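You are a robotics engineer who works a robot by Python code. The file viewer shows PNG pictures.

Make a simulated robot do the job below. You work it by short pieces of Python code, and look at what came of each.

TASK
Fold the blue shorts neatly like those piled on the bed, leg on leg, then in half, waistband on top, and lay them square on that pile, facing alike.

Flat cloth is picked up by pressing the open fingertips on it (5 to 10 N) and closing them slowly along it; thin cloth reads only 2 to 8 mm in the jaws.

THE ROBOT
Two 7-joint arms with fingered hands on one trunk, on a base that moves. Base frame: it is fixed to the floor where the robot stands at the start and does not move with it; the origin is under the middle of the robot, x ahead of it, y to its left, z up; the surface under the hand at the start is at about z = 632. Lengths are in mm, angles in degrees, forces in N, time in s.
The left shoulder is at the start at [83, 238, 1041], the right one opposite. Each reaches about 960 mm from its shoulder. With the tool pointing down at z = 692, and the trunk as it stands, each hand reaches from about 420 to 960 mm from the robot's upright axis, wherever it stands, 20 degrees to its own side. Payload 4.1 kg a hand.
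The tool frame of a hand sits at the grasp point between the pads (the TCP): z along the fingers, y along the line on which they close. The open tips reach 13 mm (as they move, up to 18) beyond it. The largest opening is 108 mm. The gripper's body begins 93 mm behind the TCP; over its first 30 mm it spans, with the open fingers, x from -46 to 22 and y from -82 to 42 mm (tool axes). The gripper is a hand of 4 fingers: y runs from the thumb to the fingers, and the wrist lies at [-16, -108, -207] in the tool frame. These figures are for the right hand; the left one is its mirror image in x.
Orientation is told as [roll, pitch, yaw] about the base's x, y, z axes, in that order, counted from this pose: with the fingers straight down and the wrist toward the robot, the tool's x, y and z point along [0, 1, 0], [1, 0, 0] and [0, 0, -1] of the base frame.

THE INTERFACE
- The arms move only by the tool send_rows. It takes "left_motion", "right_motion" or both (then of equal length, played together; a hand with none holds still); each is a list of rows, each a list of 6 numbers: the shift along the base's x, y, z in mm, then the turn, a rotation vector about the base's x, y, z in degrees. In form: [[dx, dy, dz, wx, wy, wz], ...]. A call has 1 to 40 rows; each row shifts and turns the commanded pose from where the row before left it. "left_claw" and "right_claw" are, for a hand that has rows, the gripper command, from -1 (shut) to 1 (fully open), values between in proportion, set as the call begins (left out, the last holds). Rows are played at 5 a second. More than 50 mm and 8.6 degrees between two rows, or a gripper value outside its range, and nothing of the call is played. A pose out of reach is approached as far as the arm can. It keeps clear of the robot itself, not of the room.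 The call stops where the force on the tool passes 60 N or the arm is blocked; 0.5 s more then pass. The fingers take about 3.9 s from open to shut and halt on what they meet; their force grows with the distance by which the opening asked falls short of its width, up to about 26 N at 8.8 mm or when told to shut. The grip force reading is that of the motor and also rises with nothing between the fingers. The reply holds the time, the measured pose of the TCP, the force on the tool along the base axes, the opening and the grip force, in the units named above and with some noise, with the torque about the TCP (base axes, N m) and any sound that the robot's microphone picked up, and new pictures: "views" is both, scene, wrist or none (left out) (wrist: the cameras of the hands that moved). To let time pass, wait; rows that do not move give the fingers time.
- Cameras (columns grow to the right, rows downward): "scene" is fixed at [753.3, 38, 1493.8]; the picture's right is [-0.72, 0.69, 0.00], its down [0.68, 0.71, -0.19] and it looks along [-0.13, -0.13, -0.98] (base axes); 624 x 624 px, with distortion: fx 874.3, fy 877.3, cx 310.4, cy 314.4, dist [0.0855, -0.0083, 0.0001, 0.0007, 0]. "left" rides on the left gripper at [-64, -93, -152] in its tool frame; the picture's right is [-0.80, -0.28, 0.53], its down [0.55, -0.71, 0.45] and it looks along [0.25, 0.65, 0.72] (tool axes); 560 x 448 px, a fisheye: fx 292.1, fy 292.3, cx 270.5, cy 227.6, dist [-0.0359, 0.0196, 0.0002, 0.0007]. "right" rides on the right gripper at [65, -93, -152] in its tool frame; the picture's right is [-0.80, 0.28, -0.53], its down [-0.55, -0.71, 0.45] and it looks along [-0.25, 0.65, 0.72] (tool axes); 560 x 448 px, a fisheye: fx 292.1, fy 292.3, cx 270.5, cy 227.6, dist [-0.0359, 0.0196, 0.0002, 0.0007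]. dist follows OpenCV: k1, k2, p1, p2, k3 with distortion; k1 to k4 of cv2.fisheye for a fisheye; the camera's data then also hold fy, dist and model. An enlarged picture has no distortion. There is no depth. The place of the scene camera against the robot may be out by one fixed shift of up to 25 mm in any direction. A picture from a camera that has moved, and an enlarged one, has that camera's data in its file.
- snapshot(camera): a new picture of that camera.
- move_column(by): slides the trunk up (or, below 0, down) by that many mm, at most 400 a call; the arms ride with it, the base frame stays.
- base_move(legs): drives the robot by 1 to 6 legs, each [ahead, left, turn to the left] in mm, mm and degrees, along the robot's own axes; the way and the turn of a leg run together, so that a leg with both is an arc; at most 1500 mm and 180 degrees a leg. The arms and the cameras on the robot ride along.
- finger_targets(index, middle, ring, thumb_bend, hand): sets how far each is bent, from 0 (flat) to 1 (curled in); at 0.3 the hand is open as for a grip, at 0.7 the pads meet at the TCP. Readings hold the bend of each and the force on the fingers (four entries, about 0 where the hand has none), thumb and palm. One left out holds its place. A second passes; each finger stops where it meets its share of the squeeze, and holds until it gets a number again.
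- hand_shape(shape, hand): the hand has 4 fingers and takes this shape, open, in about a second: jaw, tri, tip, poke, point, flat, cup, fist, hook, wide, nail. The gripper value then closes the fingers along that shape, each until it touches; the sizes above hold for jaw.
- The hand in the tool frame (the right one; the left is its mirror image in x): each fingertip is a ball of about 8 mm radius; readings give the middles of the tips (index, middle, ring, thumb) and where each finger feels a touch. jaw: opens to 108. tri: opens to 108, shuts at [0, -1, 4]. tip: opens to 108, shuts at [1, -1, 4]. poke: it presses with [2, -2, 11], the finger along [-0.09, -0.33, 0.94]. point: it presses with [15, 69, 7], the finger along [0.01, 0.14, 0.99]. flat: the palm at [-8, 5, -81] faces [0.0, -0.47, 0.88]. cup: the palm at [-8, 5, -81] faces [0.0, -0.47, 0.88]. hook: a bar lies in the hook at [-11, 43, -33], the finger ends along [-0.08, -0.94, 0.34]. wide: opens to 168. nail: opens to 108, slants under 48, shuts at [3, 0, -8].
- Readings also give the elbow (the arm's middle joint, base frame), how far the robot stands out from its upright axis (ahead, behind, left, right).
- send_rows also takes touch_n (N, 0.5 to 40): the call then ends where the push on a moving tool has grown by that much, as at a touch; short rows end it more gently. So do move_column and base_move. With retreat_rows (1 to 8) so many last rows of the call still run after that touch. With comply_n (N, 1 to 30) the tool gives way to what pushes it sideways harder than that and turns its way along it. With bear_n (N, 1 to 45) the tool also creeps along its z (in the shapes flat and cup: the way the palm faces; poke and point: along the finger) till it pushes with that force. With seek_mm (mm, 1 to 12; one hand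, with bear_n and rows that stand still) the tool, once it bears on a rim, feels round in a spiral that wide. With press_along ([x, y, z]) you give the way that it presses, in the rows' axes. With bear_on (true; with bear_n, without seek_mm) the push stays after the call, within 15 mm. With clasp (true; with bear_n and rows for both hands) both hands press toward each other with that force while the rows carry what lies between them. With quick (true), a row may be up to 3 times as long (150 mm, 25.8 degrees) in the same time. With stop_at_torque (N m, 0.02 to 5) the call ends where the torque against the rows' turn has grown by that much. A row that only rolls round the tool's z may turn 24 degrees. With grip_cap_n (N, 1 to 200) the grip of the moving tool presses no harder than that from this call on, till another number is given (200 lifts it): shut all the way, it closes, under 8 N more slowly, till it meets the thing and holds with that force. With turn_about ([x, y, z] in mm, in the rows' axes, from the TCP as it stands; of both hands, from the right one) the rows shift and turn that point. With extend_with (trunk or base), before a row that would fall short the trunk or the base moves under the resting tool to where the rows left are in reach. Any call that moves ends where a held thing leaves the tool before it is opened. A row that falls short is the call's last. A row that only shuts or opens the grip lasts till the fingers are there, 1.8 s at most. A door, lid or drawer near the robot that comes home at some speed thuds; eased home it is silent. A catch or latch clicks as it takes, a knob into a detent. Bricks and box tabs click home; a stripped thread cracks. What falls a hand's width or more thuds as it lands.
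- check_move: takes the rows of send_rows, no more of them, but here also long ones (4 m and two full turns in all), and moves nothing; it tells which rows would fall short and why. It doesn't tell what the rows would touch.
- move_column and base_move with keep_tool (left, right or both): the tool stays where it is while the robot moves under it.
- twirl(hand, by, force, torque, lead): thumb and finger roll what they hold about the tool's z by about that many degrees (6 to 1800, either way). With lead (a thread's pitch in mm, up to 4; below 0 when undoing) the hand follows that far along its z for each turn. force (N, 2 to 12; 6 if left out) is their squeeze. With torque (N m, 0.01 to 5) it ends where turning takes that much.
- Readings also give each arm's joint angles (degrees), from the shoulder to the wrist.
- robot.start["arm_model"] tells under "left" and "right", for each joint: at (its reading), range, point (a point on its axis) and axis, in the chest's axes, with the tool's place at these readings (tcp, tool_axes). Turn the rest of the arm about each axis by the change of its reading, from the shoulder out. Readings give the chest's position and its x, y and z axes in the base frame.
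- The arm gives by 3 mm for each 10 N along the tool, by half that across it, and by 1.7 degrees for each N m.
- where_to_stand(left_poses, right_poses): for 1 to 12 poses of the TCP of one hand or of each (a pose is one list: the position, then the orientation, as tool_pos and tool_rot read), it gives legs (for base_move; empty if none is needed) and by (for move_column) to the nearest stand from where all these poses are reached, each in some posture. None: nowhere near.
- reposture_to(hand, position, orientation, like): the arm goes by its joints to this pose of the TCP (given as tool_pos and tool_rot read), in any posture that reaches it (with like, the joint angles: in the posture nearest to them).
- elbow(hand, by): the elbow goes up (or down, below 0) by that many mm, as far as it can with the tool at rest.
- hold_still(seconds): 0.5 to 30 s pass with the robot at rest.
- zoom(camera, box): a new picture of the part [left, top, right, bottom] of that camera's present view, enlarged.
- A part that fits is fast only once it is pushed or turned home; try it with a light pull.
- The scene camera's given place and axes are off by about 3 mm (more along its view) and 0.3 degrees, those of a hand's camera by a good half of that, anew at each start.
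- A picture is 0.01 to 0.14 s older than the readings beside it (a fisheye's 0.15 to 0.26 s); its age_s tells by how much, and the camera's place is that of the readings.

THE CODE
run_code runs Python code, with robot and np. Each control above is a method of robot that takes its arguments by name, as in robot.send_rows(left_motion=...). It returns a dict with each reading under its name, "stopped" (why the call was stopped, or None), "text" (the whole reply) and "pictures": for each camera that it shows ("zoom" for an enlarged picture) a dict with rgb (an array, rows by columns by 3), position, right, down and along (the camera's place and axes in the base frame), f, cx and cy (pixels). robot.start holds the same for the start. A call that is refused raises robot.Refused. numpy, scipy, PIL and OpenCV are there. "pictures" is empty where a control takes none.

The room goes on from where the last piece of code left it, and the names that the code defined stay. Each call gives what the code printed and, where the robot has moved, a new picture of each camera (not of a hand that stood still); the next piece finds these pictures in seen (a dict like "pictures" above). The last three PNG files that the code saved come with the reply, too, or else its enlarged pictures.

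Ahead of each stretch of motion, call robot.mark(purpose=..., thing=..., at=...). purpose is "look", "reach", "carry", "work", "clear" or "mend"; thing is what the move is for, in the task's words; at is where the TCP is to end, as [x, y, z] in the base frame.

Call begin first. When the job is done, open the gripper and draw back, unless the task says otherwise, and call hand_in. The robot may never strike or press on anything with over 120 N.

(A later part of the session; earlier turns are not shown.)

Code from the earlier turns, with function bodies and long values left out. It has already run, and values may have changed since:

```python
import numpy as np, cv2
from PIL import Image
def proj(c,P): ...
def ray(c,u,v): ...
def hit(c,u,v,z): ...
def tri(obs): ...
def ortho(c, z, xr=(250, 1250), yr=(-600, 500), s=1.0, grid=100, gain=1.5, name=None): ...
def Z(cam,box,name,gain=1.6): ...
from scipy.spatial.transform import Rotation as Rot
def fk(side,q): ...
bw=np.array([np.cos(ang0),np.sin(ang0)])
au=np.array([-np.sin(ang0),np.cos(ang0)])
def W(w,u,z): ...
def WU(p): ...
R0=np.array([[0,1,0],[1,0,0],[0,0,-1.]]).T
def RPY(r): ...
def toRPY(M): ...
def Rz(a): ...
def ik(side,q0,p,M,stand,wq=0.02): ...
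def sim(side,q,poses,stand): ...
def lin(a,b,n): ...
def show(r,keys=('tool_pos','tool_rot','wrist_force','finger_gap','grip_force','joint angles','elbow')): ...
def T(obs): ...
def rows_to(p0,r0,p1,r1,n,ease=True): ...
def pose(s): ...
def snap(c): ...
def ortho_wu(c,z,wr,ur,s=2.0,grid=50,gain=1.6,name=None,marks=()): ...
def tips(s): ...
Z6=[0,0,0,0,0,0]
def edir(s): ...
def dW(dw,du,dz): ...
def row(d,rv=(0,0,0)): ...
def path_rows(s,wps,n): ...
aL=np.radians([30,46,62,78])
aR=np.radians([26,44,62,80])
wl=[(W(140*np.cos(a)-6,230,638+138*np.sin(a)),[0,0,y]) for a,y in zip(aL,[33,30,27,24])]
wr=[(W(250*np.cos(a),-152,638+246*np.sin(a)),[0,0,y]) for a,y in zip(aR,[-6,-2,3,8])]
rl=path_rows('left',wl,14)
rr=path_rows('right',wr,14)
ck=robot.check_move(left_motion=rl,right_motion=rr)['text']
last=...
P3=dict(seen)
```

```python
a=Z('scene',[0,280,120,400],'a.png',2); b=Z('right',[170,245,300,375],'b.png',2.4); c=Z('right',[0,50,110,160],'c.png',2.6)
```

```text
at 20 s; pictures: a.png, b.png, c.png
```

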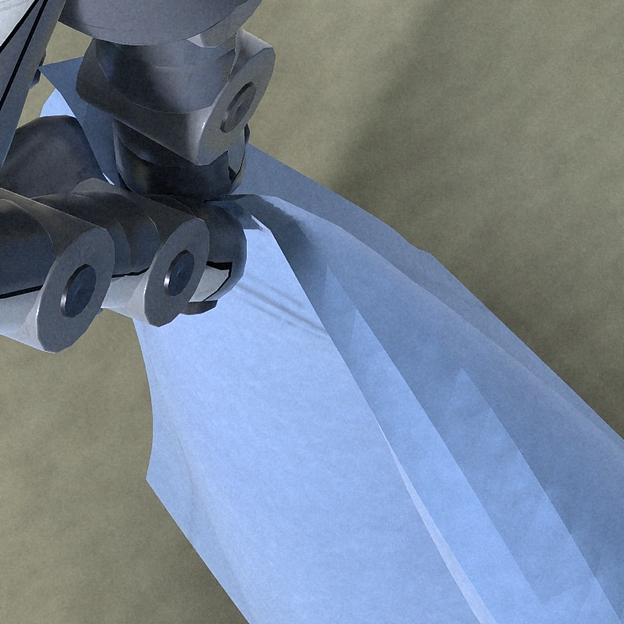

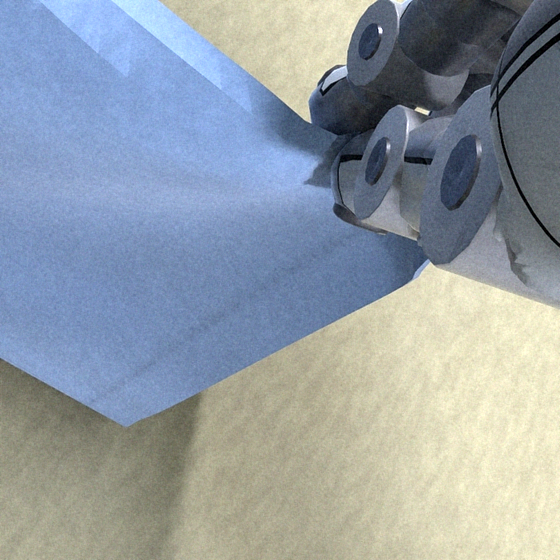

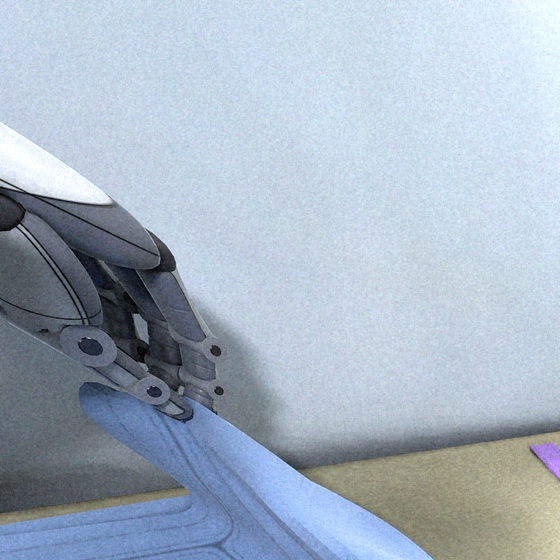

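```python
cr=P3['right']; cs=P3['scene']
print('crotch R',WU(hit(cr,75,276,637)),' nearinhem',WU(hit(cr,160,391,637)))
crotch=W(0,0,637); pin=W(43,-152,877)
for z in [632,640,650,660,670,680,700]:
    p=hit(b,126,426,z); print(z,WU(p),'to crotch %.0f'%np.linalg.norm(p-crotch),'to pinch %.0f'%np.linalg.norm(p-pin))
for nm,(u,v) in {'bulge':(148,482),'seam1':(335,345),'seam2':(482,620),'hemtop':(45,65)}.items():
    print(nm,[WU(hit(a,u,v,z)).round(0) for z in (700,750,800,850)])
print(last['left_fingertips'],last['right_fingertips'])
```

```text
crotch R [  2.4  -0.1 637. ]  nearinhem [ -31.4 -185.2  637. ]
632 [  48.  -188.6  632. ] to crotch 195 to pinch 248
640 [  45.8 -187.1  640. ] to crotch 193 to pinch 240
650 [  43.  -185.1  650. ] to crotch 190 to pinch 229
660 [  40.3 -183.2  660. ] to crotch 189 to pinch 219
670 [  37.5 -181.2  670. ] to crotch 188 to pinch 209
680 [  34.8 -179.3  680. ] to crotch 188 to pinch 199
700 [  29.3 -175.4  700. ] to crotch 189 to pinch 179
bulge [array([  91., -172.,  700.]), array([  82., -158.,  750.]), array([  73., -143.,  800.]), array([  64., -128.,  850.])]
seam1 [array([  51., -172.,  700.]), array([  45., -157.,  750.]), array([  38., -142.,  800.]), array([  32., -128.,  850.])]
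seam2 [array([  59., -117.,  700.]), array([  52., -106.,  750.]), array([ 45., -94., 800.]), array([ 39., -83., 850.])]
hemtop [array([  62., -245.,  700.]), array([  55., -225.,  750.]), array([  48., -206.,  800.]), array([  41., -187.,  850.])]
[[-8.0, 18.2, 1.7], [10.6, 14.7, 3.5], [26.6, 14.9, 0.7], [-3.7, 4.0, -1.4]] [[10.9, 3.7, 5.3], [-9.2, 7.0, 1.8], [-27.3, -0.2, 0.1], [1.8, -4.9, 2.3]]
at 20 s; pictures: none, as the robot has not moved
```

```python
wr=[(10,-152,900,[0,0,12]),(-30,-152,893,[0,-2,17]),(-75,-152,858,[0,-4,23]),(-125,-152,812,[0,-6,29]),(-180,-152,757,[0,-8,35]),(-230,-152,705,[0,-10,41]),(-270,-152,664,[0,-12,46])]
wl=[(0,231,783,[0,0,20]),(-25,232,778,[0,-2,15]),(-55,233,760,[0,-4,10]),(-85,234,735,[0,-6,5]),(-115,235,705,[0,-8,0]),(-138,236,680,[0,-10,-5]),(-157,237,664,[0,-12,-10])]
for cz in [925,1060]:
    st=(122.8,-115.8,8.9,cz); print(cz)
    sim('left',np.array(last['left_joint angles']),[(23,230,773,[0,0,24])]+wl+[(-220,237,650,[0,0,-10])],st)
    sim('right',np.array(last['right_joint angles']),[(43,-152,881,[0,0,8])]+wr+[(-330,-152,650,[0,0,46])],st)
```

```text
925
l [ 23 230 773] [ 0  0 24] err 0.0 [  55.   13.  -11.   88.    5. -107.   35.] elb [-321.  208.  744.] wr [-79. 191. 980.]
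l [  0 231 783] [ 0  0 20] err 0.0 [  54.   14.  -10.   94.    8. -110.   32.] elb [-329.  215.  736.] wr [-105.  199.  990.]
l [-25 232 778] [ 0 -2 15] err 0.0 [  50.   15.   -9.  102.   10. -111.   28.] elb [-348.  224.  715.] wr [-139.  207.  981.]
l [-55 233 760] [ 0 -4 10] err 0.0 [  44.   16.   -8.  110.   12. -110.   24.] elb [-376.  232.  685.] wr [-177.  216.  959.]
l [-85 234 735] [ 0 -6  5] err 0.0 [  37.   16.   -7.  117.   14. -108.   21.] elb [-412.  237.  654.] wr [-215.  227.  930.]
l [-115  235  705] [ 0 -8  0] err 0.0 [  29.   17.   -6.  124.   16. -104.   16.] elb [-456.  240.  624.] wr [-252.  239.  895.]
l [-138  236  680] [  0 -10  -5] err 0.0 [ 23.  17.  -5. 127.  20. -99.  11.] elb [-497.  242.  603.] wr [-281.  251.  865.]
l [-157  237  664] [  0 -12 -10] err 0.0 [ 18.  18.  -3. 130.  25. -95.   7.] elb [-530.  244.  590.] wr [-304.  265.  844.]
l [-220  237  650] [  0   0 -10] err 0.0 [  17.   20.   -3.  135.   29. -109.   10.] elb [-541.  257.  592.] wr [-327.  262.  857.]
r [  43 -152  881] [0 0 8] err 0.0 [  77.   53.  -41.   90. -118.   93. -135.] elb [-158. -484.  961.] wr [ -59. -193. 1088.]
r [  10 -152  900] [ 0  0 12] err 0.0 [  78.   55.  -39.   95. -115.   95. -135.] elb [-162. -493.  969.] wr [ -89. -200. 1107.]
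r [ -30 -152  893] [ 0 -2 17] err 0.0 [  75.   58.  -37.  104. -113.   94. -134.] elb [-169. -512.  961.] wr [-131. -211. 1096.]
r [ -75 -152  858] [ 0 -4 23] err 0.0 [  70.   60.  -36.  115. -113.   90. -131.] elb [-180. -535.  939.] wr [-175. -224. 1057.]
r [-125 -152  812] [ 0 -6 29] err 0.0 [  63.   61.  -36.  126. -115.   86. -129.] elb [-193. -556.  912.] wr [-223. -238. 1007.]
r [-180 -152  757] [ 0 -8 35] err 0.0 [  56.   62.  -37.  137. -122.   82. -126.] elb [-208. -571.  878.] wr [-273. -252.  947.]
r [-230 -152  705] [  0 -10  41] err 4.2 [  32.   45.  -19.  144. -131.   93. -145.] elb [-267. -545.  715.] wr [-310. -266.  892.]
r [-270 -152  664] [  0 -12  46] err 18.4 [  15.   35.  -12.  144. -132.   89. -164.] elb [-359. -534.  630.] wr [-321. -282.  845.]
r [-330 -152  650] [ 0  0 46] err 29.6 [  36.   41.  -35.  144. -127.   99. -138.] elb [-251. -511.  709.] wr [-340. -230.  863.]
1060
l [ 23 230 773] [ 0  0 24] err 0.0 [ 44.  11. -15.  85.   1. -93.  38.] elb [-372.  201.  811.] wr [-79. 191. 980.]
l [  0 231 783] [ 0  0 20] err 0.0 [ 41.  13. -14.  92.   4. -96.  34.] elb [-385.  211.  801.] wr [-105.  199.  990.]
l [-25 232 778] [ 0 -2 15] err 0.0 [ 36.  14. -14.  99.   6. -95.  30.] elb [-412.  221.  781.] wr [-139.  207.  981.]
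l [-55 233 760] [ 0 -4 10] err 0.0 [ 30.  16. -14. 106.   8. -92.  26.] elb [-450.  230.  758.] wr [-177.  216.  959.]
l [-85 234 735] [ 0 -6  5] err 0.0 [ 23.  17. -14. 112.  10. -88.  22.] elb [-494.  237.  737.] wr [-215.  227.  930.]
l [-115  235  705] [ 0 -8  0] err 0.0 [ 16.  19. -14. 116.  12. -81.  18.] elb [-543.  242.  720.] wr [-252.  239.  895.]
l [-138  236  680] [  0 -10  -5] err 0.0 [ 11.  21. -14. 118.  16. -74.  13.] elb [-584.  248.  713.] wr [-281.  251.  865.]
l [-157  237  664] [  0 -12 -10] err 0.0 [  6.  23. -14. 119.  21. -68.   8.] elb [-617.  258.  712.] wr [-304.  265.  844.]
l [-220  237  650] [  0   0 -10] err 0.0 [  4.  27. -15. 125.  23. -82.  11.] elb [-637.  273.  718.] wr [-327.  262.  857.]
r [  43 -152  881] [0 0 8] err 0.0 [  65.   52.  -45.   95. -126.   84. -130.] elb [-168. -501. 1024.] wr [ -59. -193. 1088.]
r [  10 -152  900] [ 0  0 12] err 0.0 [  66.   55.  -44.  101. -123.   85. -130.] elb [-172. -513. 1033.] wr [ -89. -200. 1107.]
r [ -30 -152  893] [ 0 -2 17] err 0.0 [  63.   57.  -43.  110. -123.   84. -129.] elb [-182. -532. 1027.] wr [-131. -211. 1096.]
r [ -75 -152  858] [ 0 -4 23] err 0.0 [  58.   59.  -44.  120. -126.   80. -128.] elb [-197. -553. 1007.] wr [-175. -224. 1057.]
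r [-125 -152  812] [ 0 -6 29] err 0.0 [  51.   60.  -46.  128. -133.   76. -126.] elb [-215. -570.  979.] wr [-223. -238. 1007.]
r [-180 -152  757] [ 0 -8 35] err 0.0 [  43.   59.  -50.  136. -143.   71. -125.] elb [-240. -585.  941.] wr [-273. -252.  947.]
r [-230 -152  705] [  0 -10  41] err 0.0 [  35.   58.  -54.  140. -154.   66. -127.] elb [-271. -598.  905.] wr [-317. -266.  890.]
r [-270 -152  664] [  0 -12  46] err 0.0 [  27.   57.  -58.  140. -164.   59. -130.] elb [-305. -610.  875.] wr [-350. -278.  844.]
r [-330 -152  650] [ 0  0 46] err 0.0 [  29.   50.  -61.  143. -159.   77. -131.] elb [-293. -569.  843.] wr [-385. -247.  857.]
at 20 s; pictures: none, as the robot has not moved
```

```python
robot.mark(purpose='work',thing='far leg of the blue shorts',at=list(W(-270,-152,664)))
last=robot.move_column(by=140,keep_tool='both'); show(last)
wr=[(8,-152,900,[0,0,12]),(-32,-152,893,[0,0,17]),(-77,-152,858,[0,0,22]),(-127,-152,812,[0,0,27]),(-180,-152,757,[0,0,32]),(-230,-152,706,[0,0,37]),(-268,-152,670,[0,0,41])]
wl=[(0,231,781,[0,0,20]),(-25,232,777,[0,0,16]),(-55,233,760,[0,0,12]),(-85,234,736,[0,0,8]),(-113,235,708,[0,0,4]),(-137,236,685,[0,0,0]),(-155,237,670,[0,0,-4])]
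st=(122.8,-115.8,8.9,last['chest position'][2])
sim('left',np.array(last['left_joint angles']),wl,st); sim('right',np.array(last['right_joint angles']),wr,st)
rl=path_rows('left',[(W(*w[:3]),w[3]) for w in wl],22); rr=path_rows('right',[(W(*w[:3]),w[3]) for w in wr],22)
ck=robot.check_move(left_motion=rl,right_motion=rr)['text']; print(ck)
```

```text
t 23.1 stopped None base [122.8, -115.8, 8.9] chest [127.9, -112.9, 1064.1]
  left {'tool_pos': [842.0, 198.4, 772.8], 'tool_rot': [-0.3, -0.1, 24.1], 'wrist_force': [0.7, 0.1, -2.0], 'finger_gap': 11.9, 'grip_force': 25.2, 'joint angles': [42.8, 12.1, -15.7, 86.7, 1.7, -93.2, 39.0], 'elbow': [443.0, 212.0, 810.0]} | wu [ 23.9 229.6 772.8] elb wu [-374.7  206.3  810. ]
  right {'tool_pos': [825.9, -183.7, 880.2], 'tool_rot': [0.1, 0.0, 7.7], 'wrist_force': [-0.5, 0.9, -1.2], 'finger_gap': 0.0, 'grip_force': 26.4, 'joint angles': [65.1, 52.5, -44.6, 96.7, -126.7, 84.1, -129.4], 'elbow': [582.0, -513.0, 1025.0]} | wu [  43.2 -152.4  880.2] elb wu [-169.3 -502.8 1025. ]
l [  0 231 781] [ 0  0 20] err 0.0 [ 41.  13. -15.  92.   4. -95.  35.] elb [-388.  214.  804.] wr [-105.  199.  988.]
l [-25 232 777] [ 0  0 16] err 0.0 [ 37.  15. -15.  98.   7. -96.  32.] elb [-408.  223.  789.] wr [-132.  208.  984.]
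l [-55 233 760] [ 0  0 12] err 0.0 [ 32.  16. -15. 104.   9. -96.  28.] elb [-438.  230.  770.] wr [-163.  216.  967.]
l [-85 234 736] [0 0 8] err 0.0 [ 27.  17. -15. 109.  11. -94.  25.] elb [-473.  237.  751.] wr [-194.  225.  943.]
l [-113  235  708] [0 0 4] err 0.0 [ 21.  18. -15. 112.  13. -91.  22.] elb [-510.  241.  736.] wr [-222.  233.  915.]
l [-137  236  685] [0 0 0] err 0.0 [ 16.  20. -15. 114.  15. -87.  18.] elb [-543.  246.  726.] wr [-246.  242.  892.]
l [-155  237  670] [ 0  0 -4] err 0.0 [ 13.  21. -15. 116.  18. -85.  14.] elb [-566.  253.  722.] wr [-264.  251.  877.]
r [   8 -152  900] [ 0  0 12] err 0.0 [  65.   54.  -44.  102. -124.   85. -130.] elb [-173. -514. 1033.] wr [ -91. -200. 1107.]
r [ -32 -152  893] [ 0  0 17] err 0.0 [  63.   56.  -43.  109. -122.   85. -130.] elb [-180. -529. 1029.] wr [-126. -208. 1100.]
r [ -77 -152  858] [ 0  0 22] err 0.0 [  58.   57.  -44.  117. -124.   83. -128.] elb [-192. -543. 1010.] wr [-166. -216. 1065.]
r [-127 -152  812] [ 0  0 27] err 0.0 [  53.   57.  -47.  125. -128.   80. -127.] elb [-205. -555.  983.] wr [-210. -224. 1019.]
r [-180 -152  757] [ 0  0 32] err 0.0 [  47.   56.  -51.  131. -136.   78. -125.] elb [-222. -562.  948.] wr [-256. -230.  964.]
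r [-230 -152  706] [ 0  0 37] err 0.0 [  41.   54.  -56.  135. -145.   75. -126.] elb [-242. -566.  912.] wr [-299. -237.  913.]
r [-268 -152  670] [ 0  0 41] err 0.0 [  36.   53.  -60.  137. -152.   73. -127.] elb [-260. -569.  886.] wr [-331. -241.  877.]
every row is in reach
left fingertips at the last pose, as now bent (base frame): [[682.0, 214.0, 668.0], [680.0, 232.0, 668.0], [681.0, 249.0, 671.0], [668.0, 219.0, 672.0]]
right fingertips at the last pose, as now bent (base frame): [[512.0, -144.0, 666.0], [527.0, -157.0, 669.0], [534.0, -175.0, 670.0], [511.0, -156.0, 668.0]]
at 23 s; pictures: scene
```

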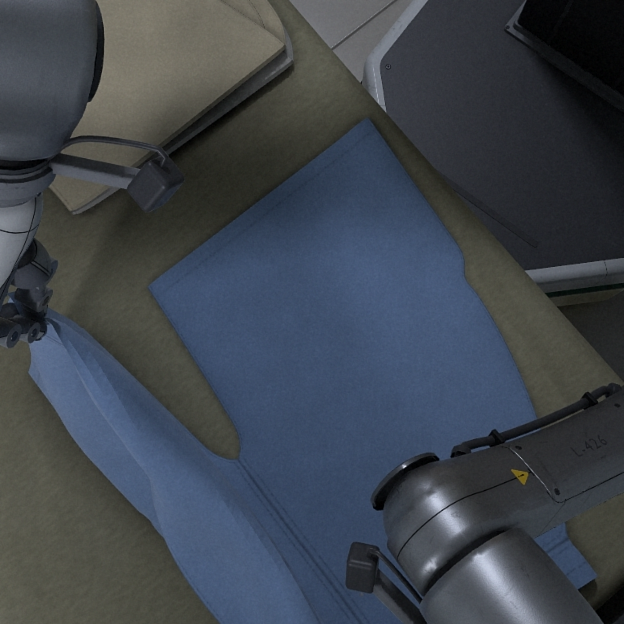

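```python
last=robot.send_rows(left_motion=rl[:14],right_motion=rr[:14]); show(last)
cs=snap('scene'); ortho_wu(cs,637,(-380,200),(-300,330),s=1.5,name='o.png')
```

```text
t 27.0 stopped None base [122.8, -115.8, 8.9] chest [126.7, -112.9, 1065.3]
  left {'tool_pos': [715.8, 215.6, 718.9], 'tool_rot': [0.0, 0.2, 5.7], 'wrist_force': [1.9, 0.0, -0.5], 'finger_gap': 11.0, 'grip_force': 26.1, 'joint angles': [22.7, 17.3, -13.9, 112.0, 11.3, -92.9, 22.5], 'elbow': [324.0, 254.0, 739.0]} | wu [-103.4  235.1  718.9] elb wu [-497.   237.1  739. ]
  right {'tool_pos': [622.9, -164.1, 778.8], 'tool_rot': [-0.2, -0.3, 30.4], 'wrist_force': [0.2, 0.5, -0.1], 'finger_gap': 0.0, 'grip_force': 25.8, 'joint angles': [49.9, 57.3, -49.4, 130.4, -133.1, 78.8, -124.9], 'elbow': [530.9, -566.0, 966.0]} | wu [-160.8 -151.6  778.8] elb wu [-215.3 -560.3  966. ]
at 27 s; pictures: scene, right, left, o.png
```

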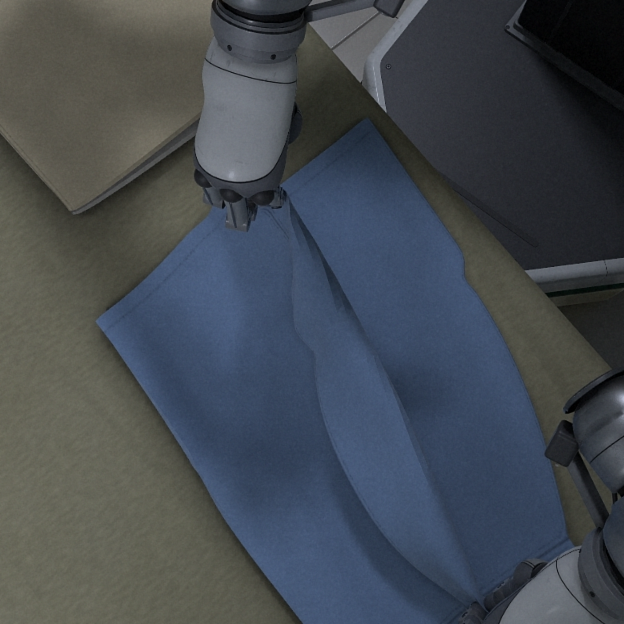

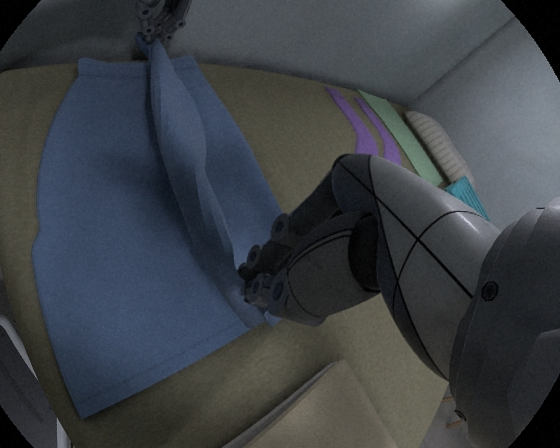

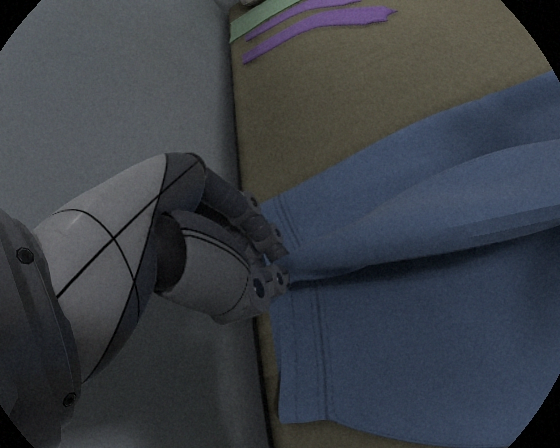

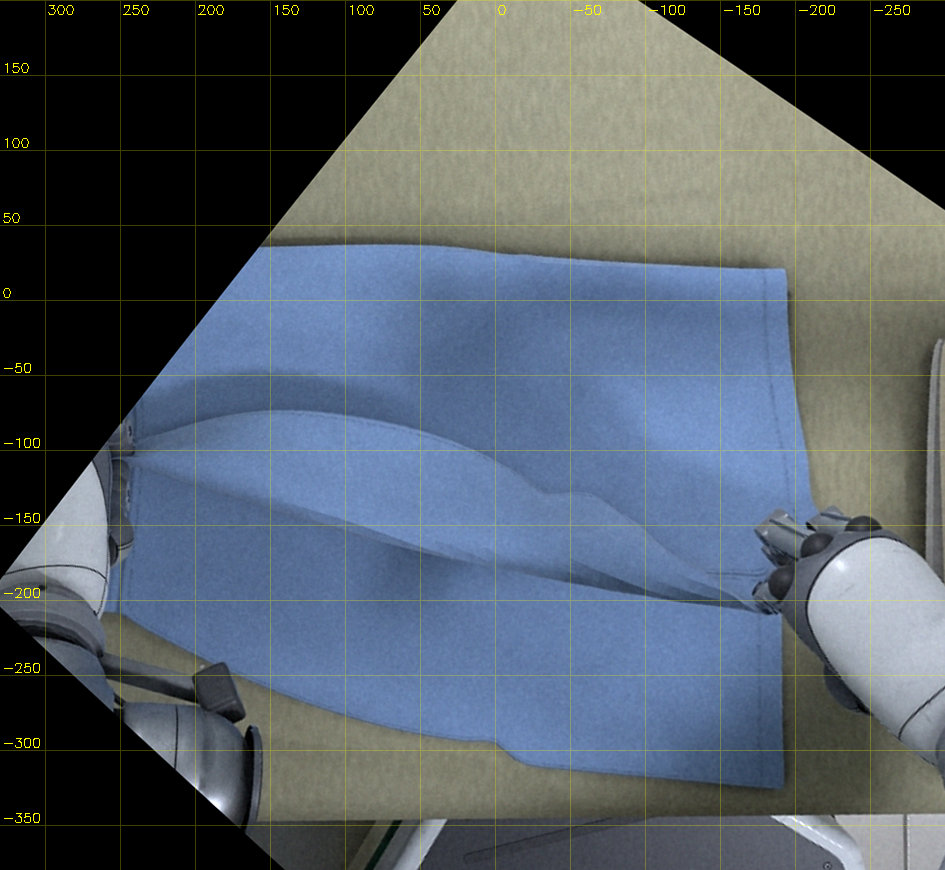

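```python
a=Z('scene',[80,190,260,370],'a.png',2); b=Z('right',[190,220,330,360],'b.png',2.4); c=Z('left',[230,150,400,320],'c.png',2.6)
```

```text
at 27 s; pictures: a.png, b.png, c.png
```

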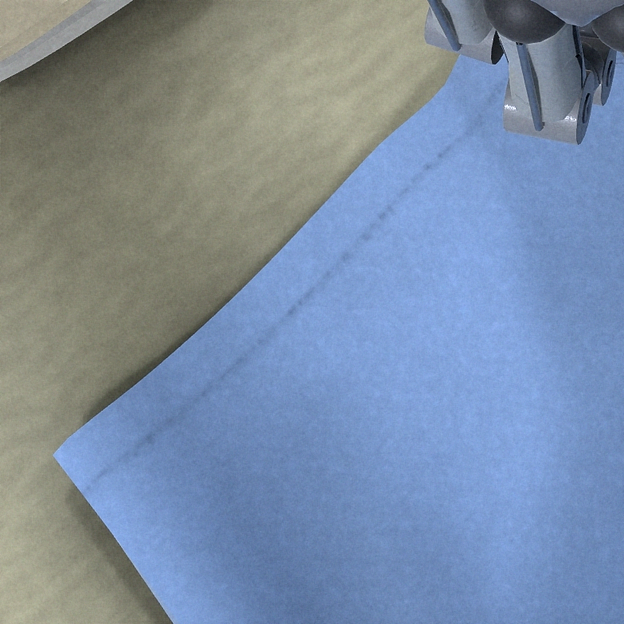

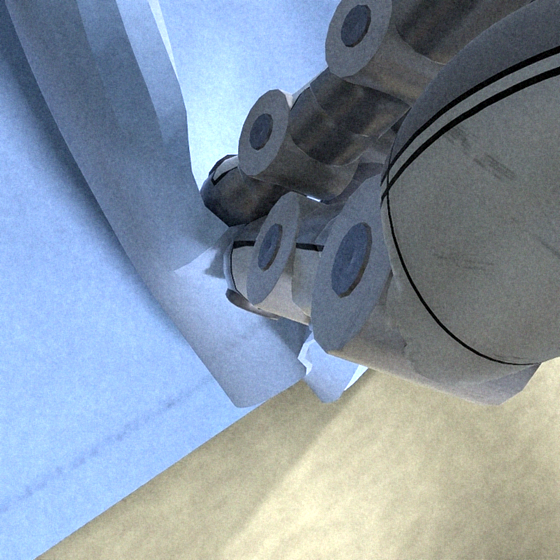

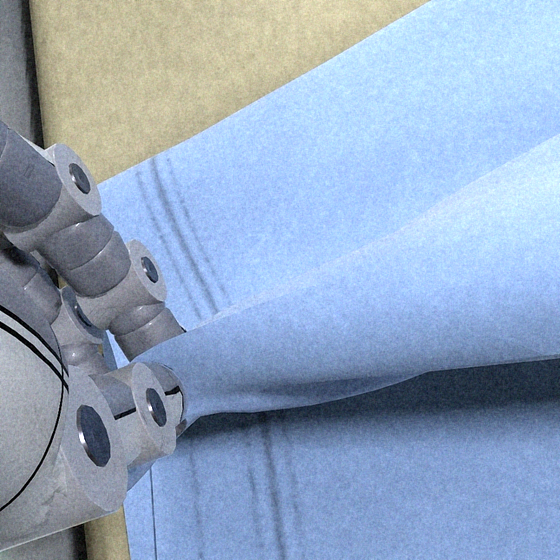

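```python
last=robot.send_rows(left_motion=rl[14:],right_motion=rr[14:]); show(last)
cs=snap('scene'); ortho_wu(cs,637,(-380,120),(-300,330),s=1.5,name='o.png')
```

```text
t 29.4 stopped None base [122.8, -115.8, 8.9] chest [125.9, -112.7, 1065.2]
  left {'tool_pos': [664.1, 223.0, 671.0], 'tool_rot': [0.2, 0.2, -4.0], 'wrist_force': [0.1, -0.9, -0.4], 'finger_gap': 10.3, 'grip_force': 25.5, 'joint angles': [13.0, 20.7, -14.0, 117.1, 17.4, -86.0, 14.0], 'elbow': [256.0, 274.0, 721.0]} | wu [-155.5  237.7  671. ] elb wu [-566.6  250.7  721. ]
  right {'tool_pos': [515.4, -154.0, 671.4], 'tool_rot': [-0.3, -0.4, 41.2], 'wrist_force': [0.6, 1.3, -0.2], 'finger_gap': 0.0, 'grip_force': 25.8, 'joint angles': [36.7, 53.2, -60.6, 138.3, -152.6, 73.9, -126.2], 'elbow': [486.0, -570.0, 889.0]} | wu [-268.8 -151.5  671.4] elb wu [-259.6 -568.4  889. ]
at 29 s; pictures: scene, right, left, o.png
```

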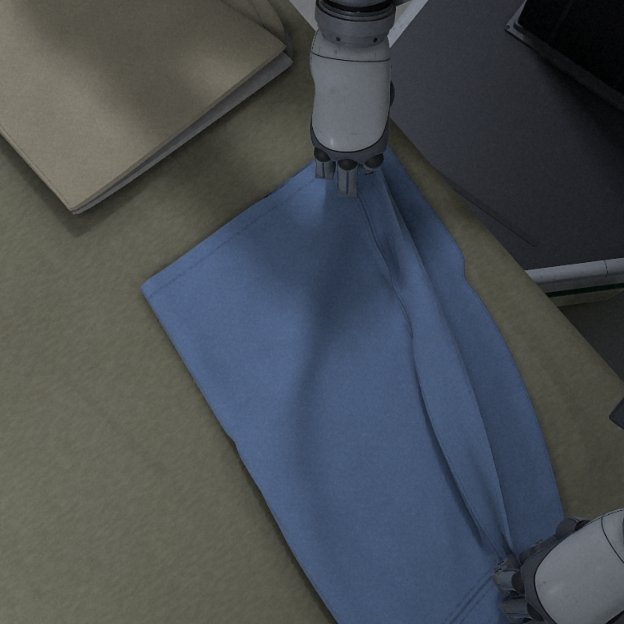

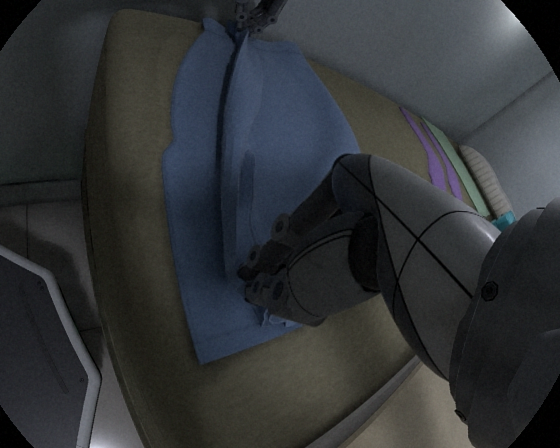

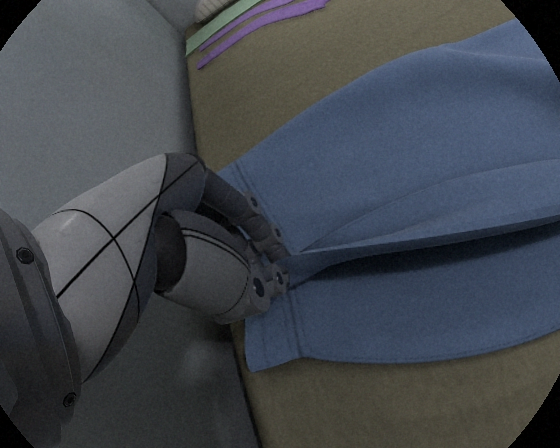

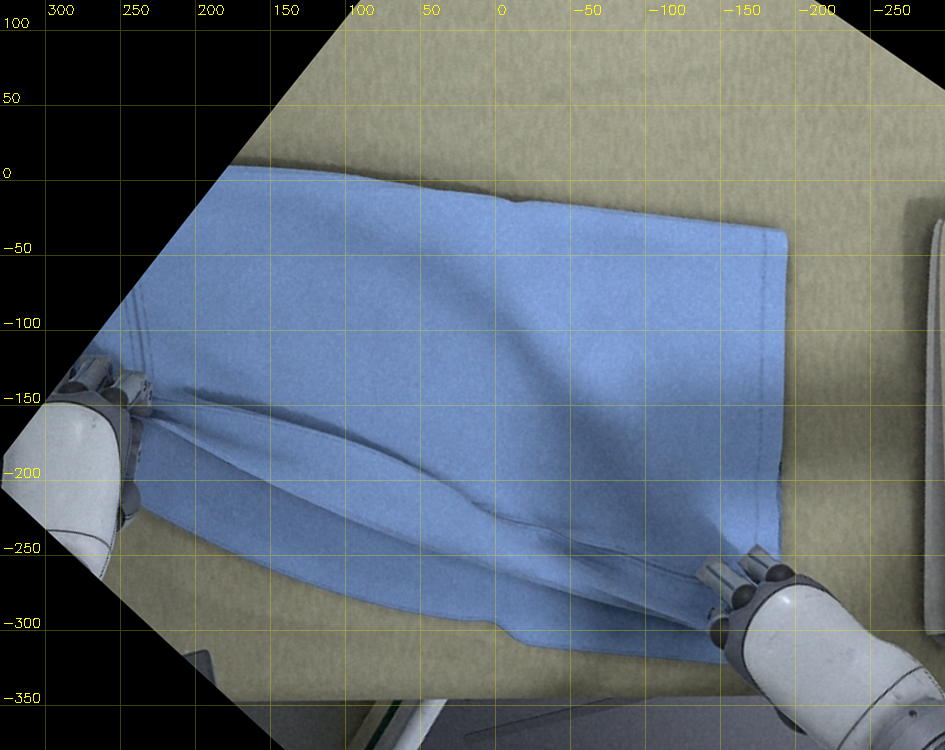

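```python
robot.mark(purpose='clear',thing='far leg of the blue shorts',at=list(W(-275,-152,664)))
rl=[row(dW(-2,0,-2))]*4+[Z6]*3; rr=[row(dW(-2,0,-2))]*4+[Z6]*3
last=robot.send_rows(left_motion=rl,right_motion=rr,left_claw=0.1,right_claw=0.1); show(last)
cs=snap('scene'); ortho_wu(cs,637,(-380,120),(-300,330),s=1.5,name='o.png')
b=Z('right',[130,180,350,400],'b.png',2.6); c=Z('left',[220,170,440,390],'c.png',2.6)
```

```text
t 31.6 stopped None base [122.8, -115.8, 8.9] chest [125.7, -112.8, 1065.1]
  left {'tool_pos': [656.1, 224.0, 662.9], 'tool_rot': [0.2, 0.2, -3.9], 'wrist_force': [1.1, 0.2, 0.8], 'finger_gap': 59.4, 'grip_force': 0.0, 'joint angles': [11.4, 20.7, -14.1, 117.6, 16.9, -85.0, 13.8], 'elbow': [246.0, 273.0, 718.0]} | wu [-163.6  237.9  662.9] elb wu [-576.4  248.8  718. ]
  right {'tool_pos': [507.9, -153.5, 662.8], 'tool_rot': [-0.2, -0.3, 41.3], 'wrist_force': [-1.2, 0.5, -0.5], 'finger_gap': 59.0, 'grip_force': 0.2, 'joint angles': [35.5, 52.6, -61.5, 138.4, -154.5, 73.9, -125.9], 'elbow': [481.0, -569.0, 882.0]} | wu [-276.3 -151.7  662.8] elb wu [-264.7 -567.9  882. ]
at 32 s; pictures: scene, right, left, o.png, b.png, c.png
```

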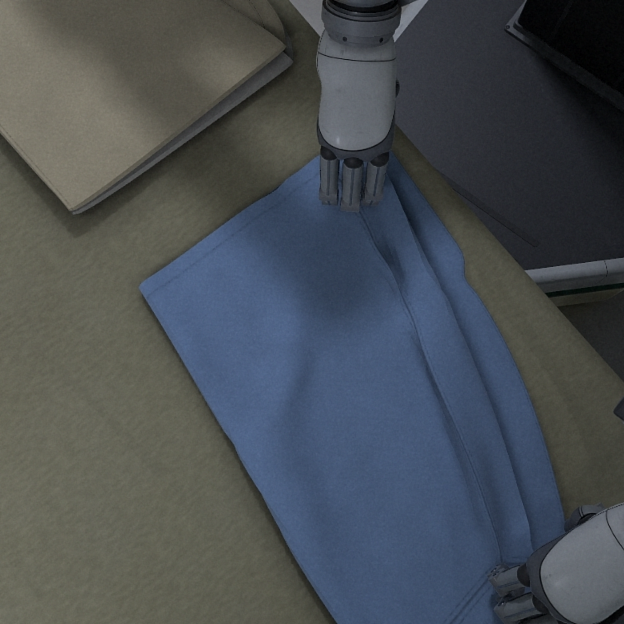

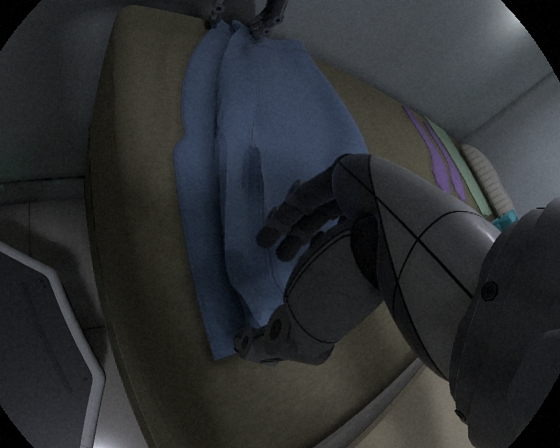

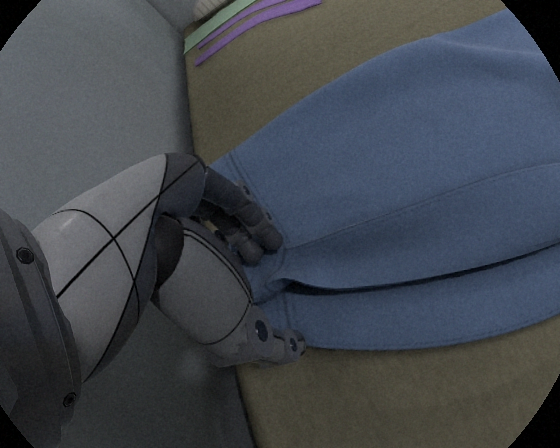

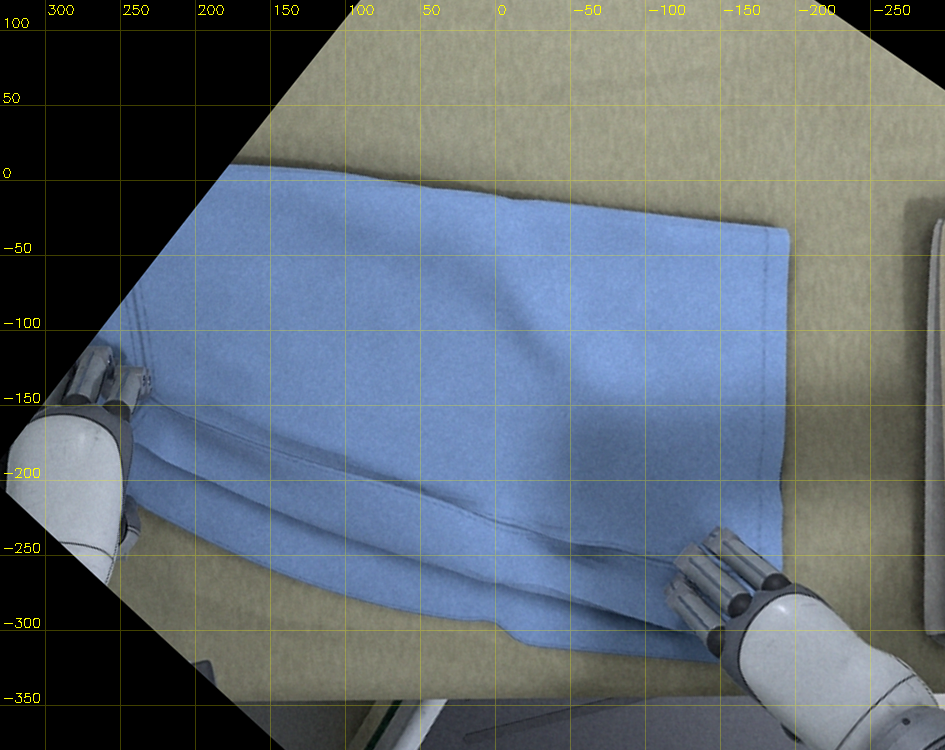

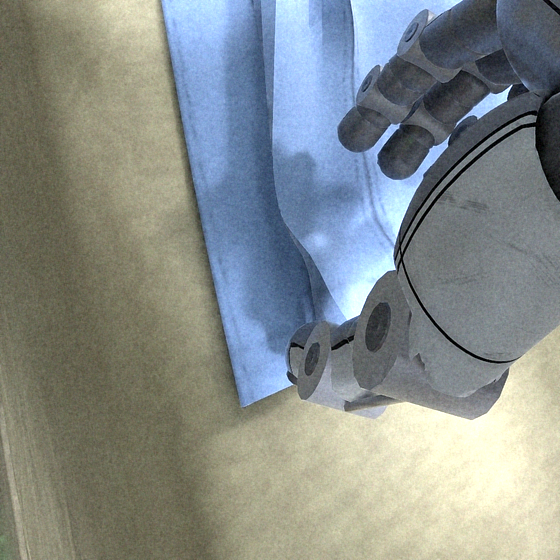

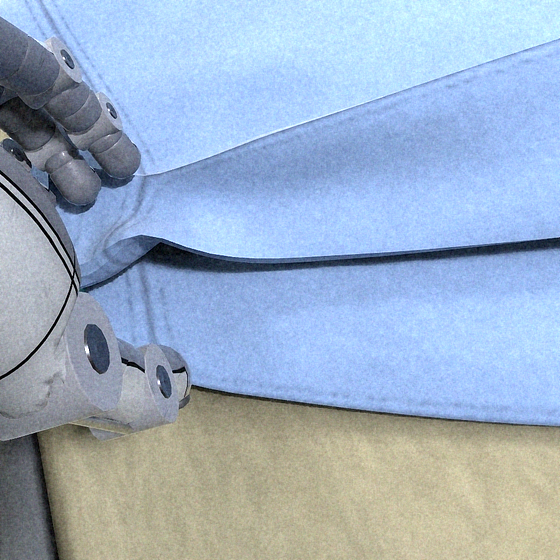

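```python
def tool_rpy(yaw,tilt=0,lean=0):
    # tilt about the tool's own x (positive: fingers low, thumb high), lean about its y
    return toRPY(Rz(yaw)@Rot.from_euler('y',tilt,degrees=True).as_matrix()@Rot.from_euler('x',lean,degrees=True).as_matrix()@R0)
def tcp_for(s,idx,wuz,rpy): return W(*wuz)-RPY(rpy)@np.array(last[s+'_fingertips'][idx])
print(np.array(tips('left')),np.array(tips('right')))
tl=tips('left')[1]; tr=tips('right')[1]
wl=[];wr=[]
for dw,z,yl,yr,t in [(-6,651,-2,41,4),(-30,649,1,42,8),(-56,648,4,43,11),(-82,648,7,44,13)]:
    a=tool_rpy(yl,t); b=tool_rpy(yr,t)
    wl.append((tcp_for('left',1,(tl[0]+dw*0.95,tl[1]+dw*0.15,z),a),a)); wr.append((tcp_for('right',1,(tr[0]+dw,tr[1],z),b),b))
st=(122.8,-115.8,8.9,last['chest position'][2])
sim('left',np.array(last['left_joint angles']),[(*WU(p),r) for p,r in wl],st); sim('right',np.array(last['right_joint angles']),[(*WU(p),r) for p,r in wr],st)
rl=path_rows('left',wl,10); rr=path_rows('right',wr,10)
ck=robot.check_move(left_motion=rl,right_motion=rr)['text']; print(ck)
```

```text
[[-126.   230.4  658.5]
 [-126.8  248.5  659.3]
 [-126.   265.8  662.4]
 [-201.6  240.7  660.6]] [[-256.3 -118.   659.2]
 [-243.8 -131.6  659.2]
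 [-229.8 -143.9  661.6]
 [-300.1 -182.7  661.5]]
l [-168.6  235.8  657.1] [ 0.  4. -2.] err 0.0 [ 13.  20. -15. 115.  17. -89.  15.] elb [-567.  245.  720.] wr [-263.  247.  871.]
l [-190.2  230.4  657.6] [0. 8. 1.] err 0.0 [ 12.  19. -15. 117.  16. -95.  18.] elb [-569.  240.  717.] wr [-270.  238.  878.]
l [-213.7  224.8  658.5] [-0. 11.  4.] err 0.0 [  11.   19.  -15.  120.   14. -100.   21.] elb [-577.  234.  713.] wr [-282.  230.  882.]
l [-237.1  219.2  659.7] [ 0. 13.  7.] err 0.0 [   9.   18.  -15.  123.   13. -103.   24.] elb [-588.  226.  709.] wr [-298.  223.  886.]
r [-282.1 -151.2  657.4] [-0.  4. 41.] err 0.0 [  37.   51.  -62.  136. -150.   76. -127.] elb [-256. -555.  879.] wr [-335. -230.  871.]
r [-305.4 -151.4  657.9] [ 0.  8. 42.] err 0.0 [  38.   48.  -63.  137. -148.   81. -126.] elb [-250. -541.  873.] wr [-347. -220.  878.]
r [-330.7 -151.6  658.8] [ 0. 11. 43.] err 0.0 [  38.   46.  -64.  138. -147.   86. -125.] elb [-248. -526.  863.] wr [-363. -212.  883.]
r [-356.1 -151.8  660. ] [ 0. 13. 44.] err 0.0 [  38.   43.  -66.  140. -147.   90. -124.] elb [-249. -512.  852.] wr [-382. -207.  886.]
every row is in reach
left fingertips at the last pose, as now bent (base frame): [[617.0, 208.0, 647.0], [615.0, 226.0, 647.0], [615.0, 243.0, 651.0], [543.0, 211.0, 665.0]]
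right fingertips at the last pose, as now bent (base frame): [[448.0, -115.0, 647.0], [461.0, -129.0, 648.0], [474.0, -142.0, 650.0], [404.0, -176.0, 666.0]]
at 32 s; pictures: scene
```

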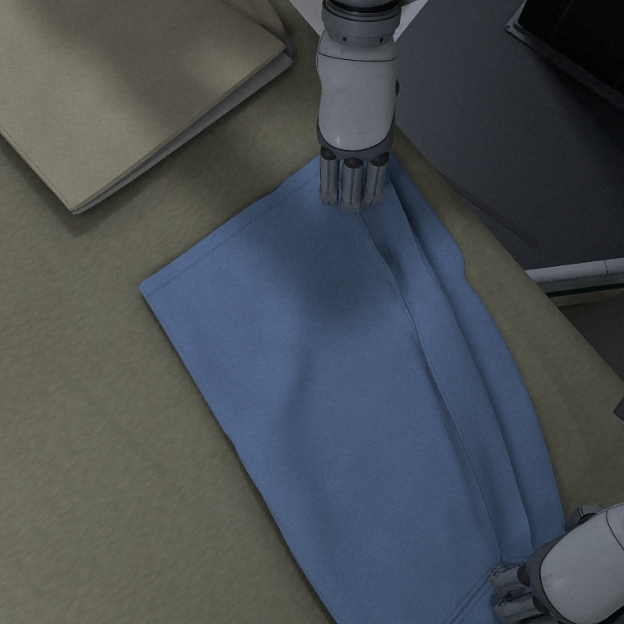

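```python
robot.mark(purpose='work',thing='outer edge of the blue shorts',at=list(wr[-1][0]))
last=robot.send_rows(left_motion=rl[:6],right_motion=rr[:6]); show(last)
print(np.array(tips('left')),np.array(tips('right')))
cs=snap('scene'); ortho_wu(cs,637,(-380,120),(-300,330),s=1.5,name='o.png')
b=Z('right',[130,180,350,400],'b.png',2.6); c=Z('left',[220,170,440,390],'c.png',2.6)
```

```text
t 33.4 stopped None base [122.8, -115.8, 8.9] chest [125.9, -112.7, 1065.1]
  left {'tool_pos': [617.0, 217.1, 657.9], 'tool_rot': [-0.3, 9.4, 2.5], 'wrist_force': [2.4, -0.9, -0.4], 'finger_gap': 59.6, 'grip_force': 0.1, 'joint angles': [11.3, 19.1, -14.9, 120.0, 15.0, -97.3, 20.2], 'elbow': [247.0, 263.0, 714.0]} | wu [-201.9  227.4  657.9] elb wu [-574.5  239.   714. ]
  right {'tool_pos': [467.2, -150.1, 658.1], 'tool_rot': [-0.2, 9.3, 42.3], 'wrist_force': [0.5, -0.2, -0.9], 'finger_gap': 59.2, 'grip_force': 0.1, 'joint angles': [38.3, 47.2, -64.0, 138.1, -147.7, 83.7, -125.4], 'elbow': [499.0, -536.0, 869.0]} | wu [-317.1 -152.   658.1] elb wu [-249.8 -533.4  869. ]
[[-164.8  224.   647.7]
 [-166.6  242.2  648.3]
 [-168.3  259.3  651. ]
 [-239.8  226.   661.7]] [[-298.5 -118.9  648.1]
 [-285.7 -132.2  648.4]
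 [-271.3 -144.   650.6]
 [-340.2 -183.2  663.3]]
at 33 s; pictures: scene, right, left, o.png, b.png, c.png
```

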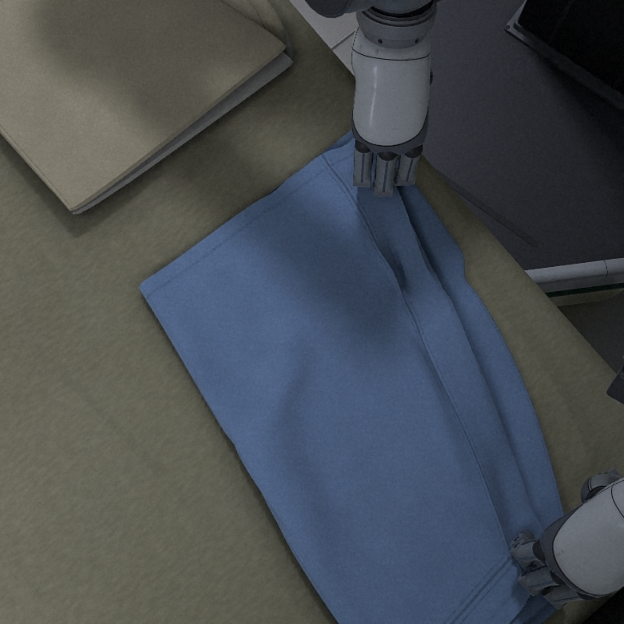

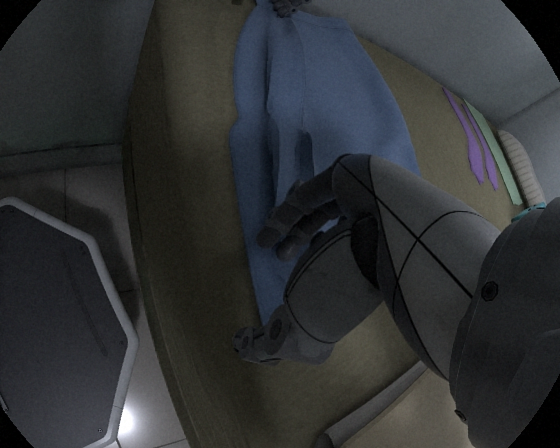

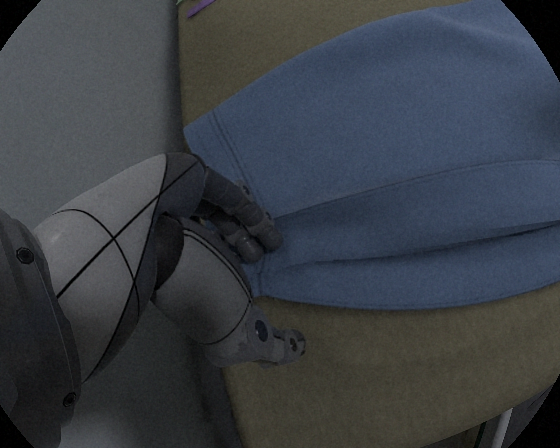

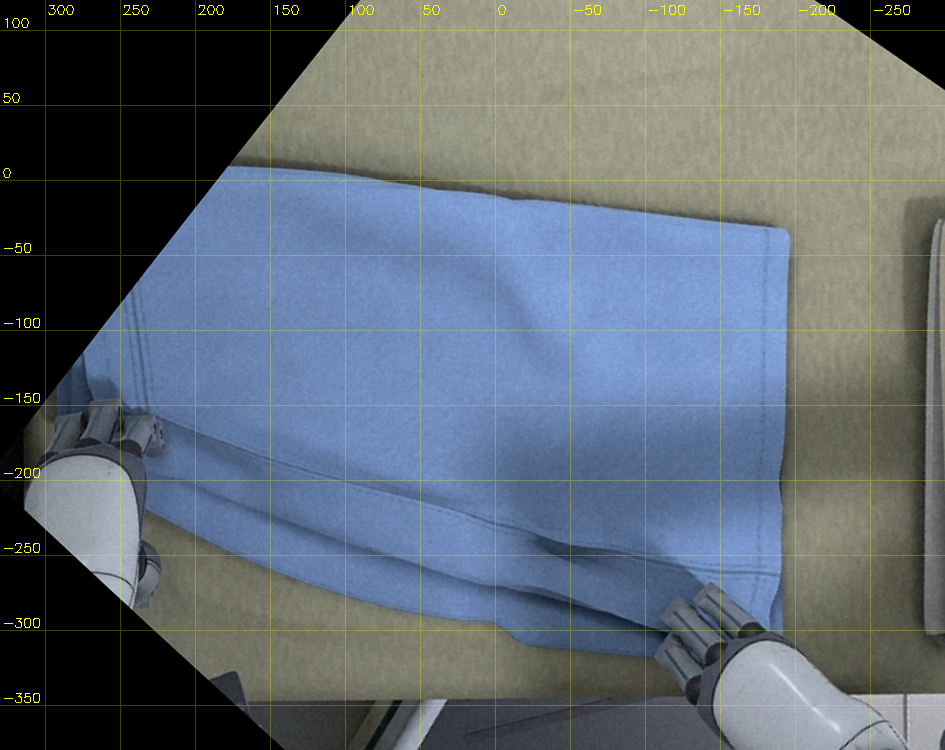

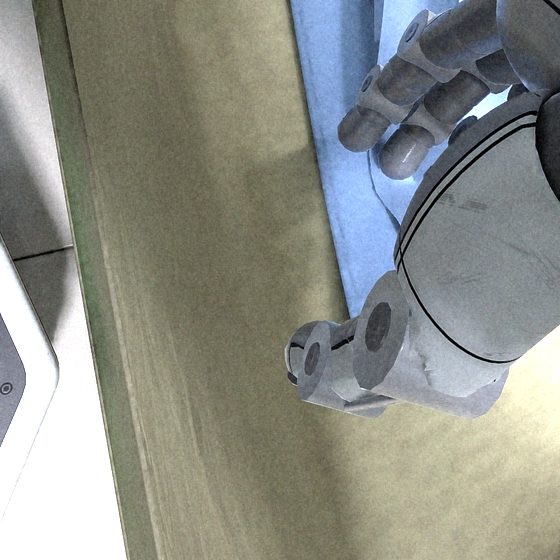

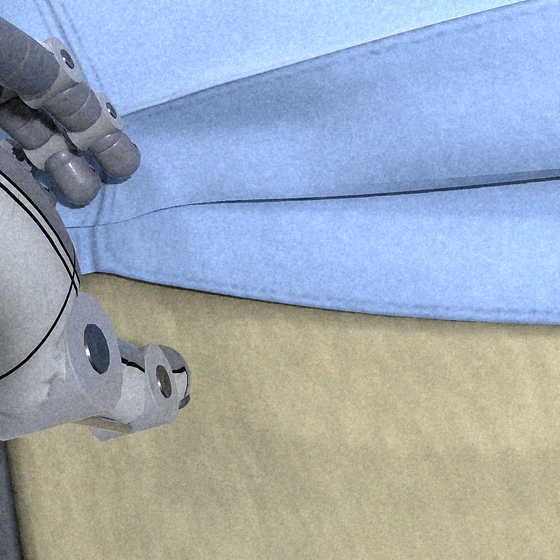

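```python
wl=[(W(-192,230,678),tool_rpy(0,6)),(W(-148,238,695),tool_rpy(-4,0))]
wr=[(W(-305,-152,680),tool_rpy(26,6)),(W(-252,-150,695),tool_rpy(-4,0))]
rl=path_rows('left',wl,8); rr=path_rows('right',wr,8)
ck=robot.check_move(left_motion=rl,right_motion=rr)['text']; print(ck)
print(robot.check_move(right_motion=rr+[row(dW(0,0,-45)),row(dW(-65,0,10))])['text'])
if ck.startswith('every'):
    robot.mark(purpose='mend',thing='side seam of the blue shorts',at=list(W(-252,-150,650)))
    last=robot.send_rows(left_motion=rl,right_motion=rr,left_claw=-0.05,right_claw=-0.05); show(last)
    cs=snap('scene'); ortho_wu(cs,640,(-380,120),(-300,330),s=1.5,name='o.png')
    cl=snap('left'); cr=snap('right')
    a=ortho_wu(cl,643,(-250,50),(90,340),marks=tips('left'),gain=2.4); b=ortho_wu(cr,642,(-380,-80),(-230,20),marks=tips('right'),gain=2.4)
    Image.fromarray(np.hstack([a,b])).save('o2.png')
```

```text
every row is in reach
left fingertips at the last pose, as now bent (base frame): [[708.0, 212.0, 691.0], [711.0, 230.0, 691.0], [712.0, 247.0, 695.0], [634.0, 230.0, 692.0]]
right fingertips at the last pose, as now bent (base frame): [[570.0, -148.0, 691.0], [568.0, -166.0, 691.0], [567.0, -184.0, 694.0], [494.0, -155.0, 693.0]]
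every row is in reach
right fingertips at the last pose, as now bent (base frame): [[506.0, -142.0, 656.0], [503.0, -160.0, 656.0], [502.0, -178.0, 659.0], [429.0, -149.0, 658.0]]
Traceback (most recent call last):
  File "code31", line 9, in <module>
    last=robot.send_rows(left_motion=rl,right_motion=rr,left_claw=-0.05,right_claw=-0.05); show(last)
Refused: row 5 steps farther than a row can; nothing moved
at 33 s; pictures: scene
```

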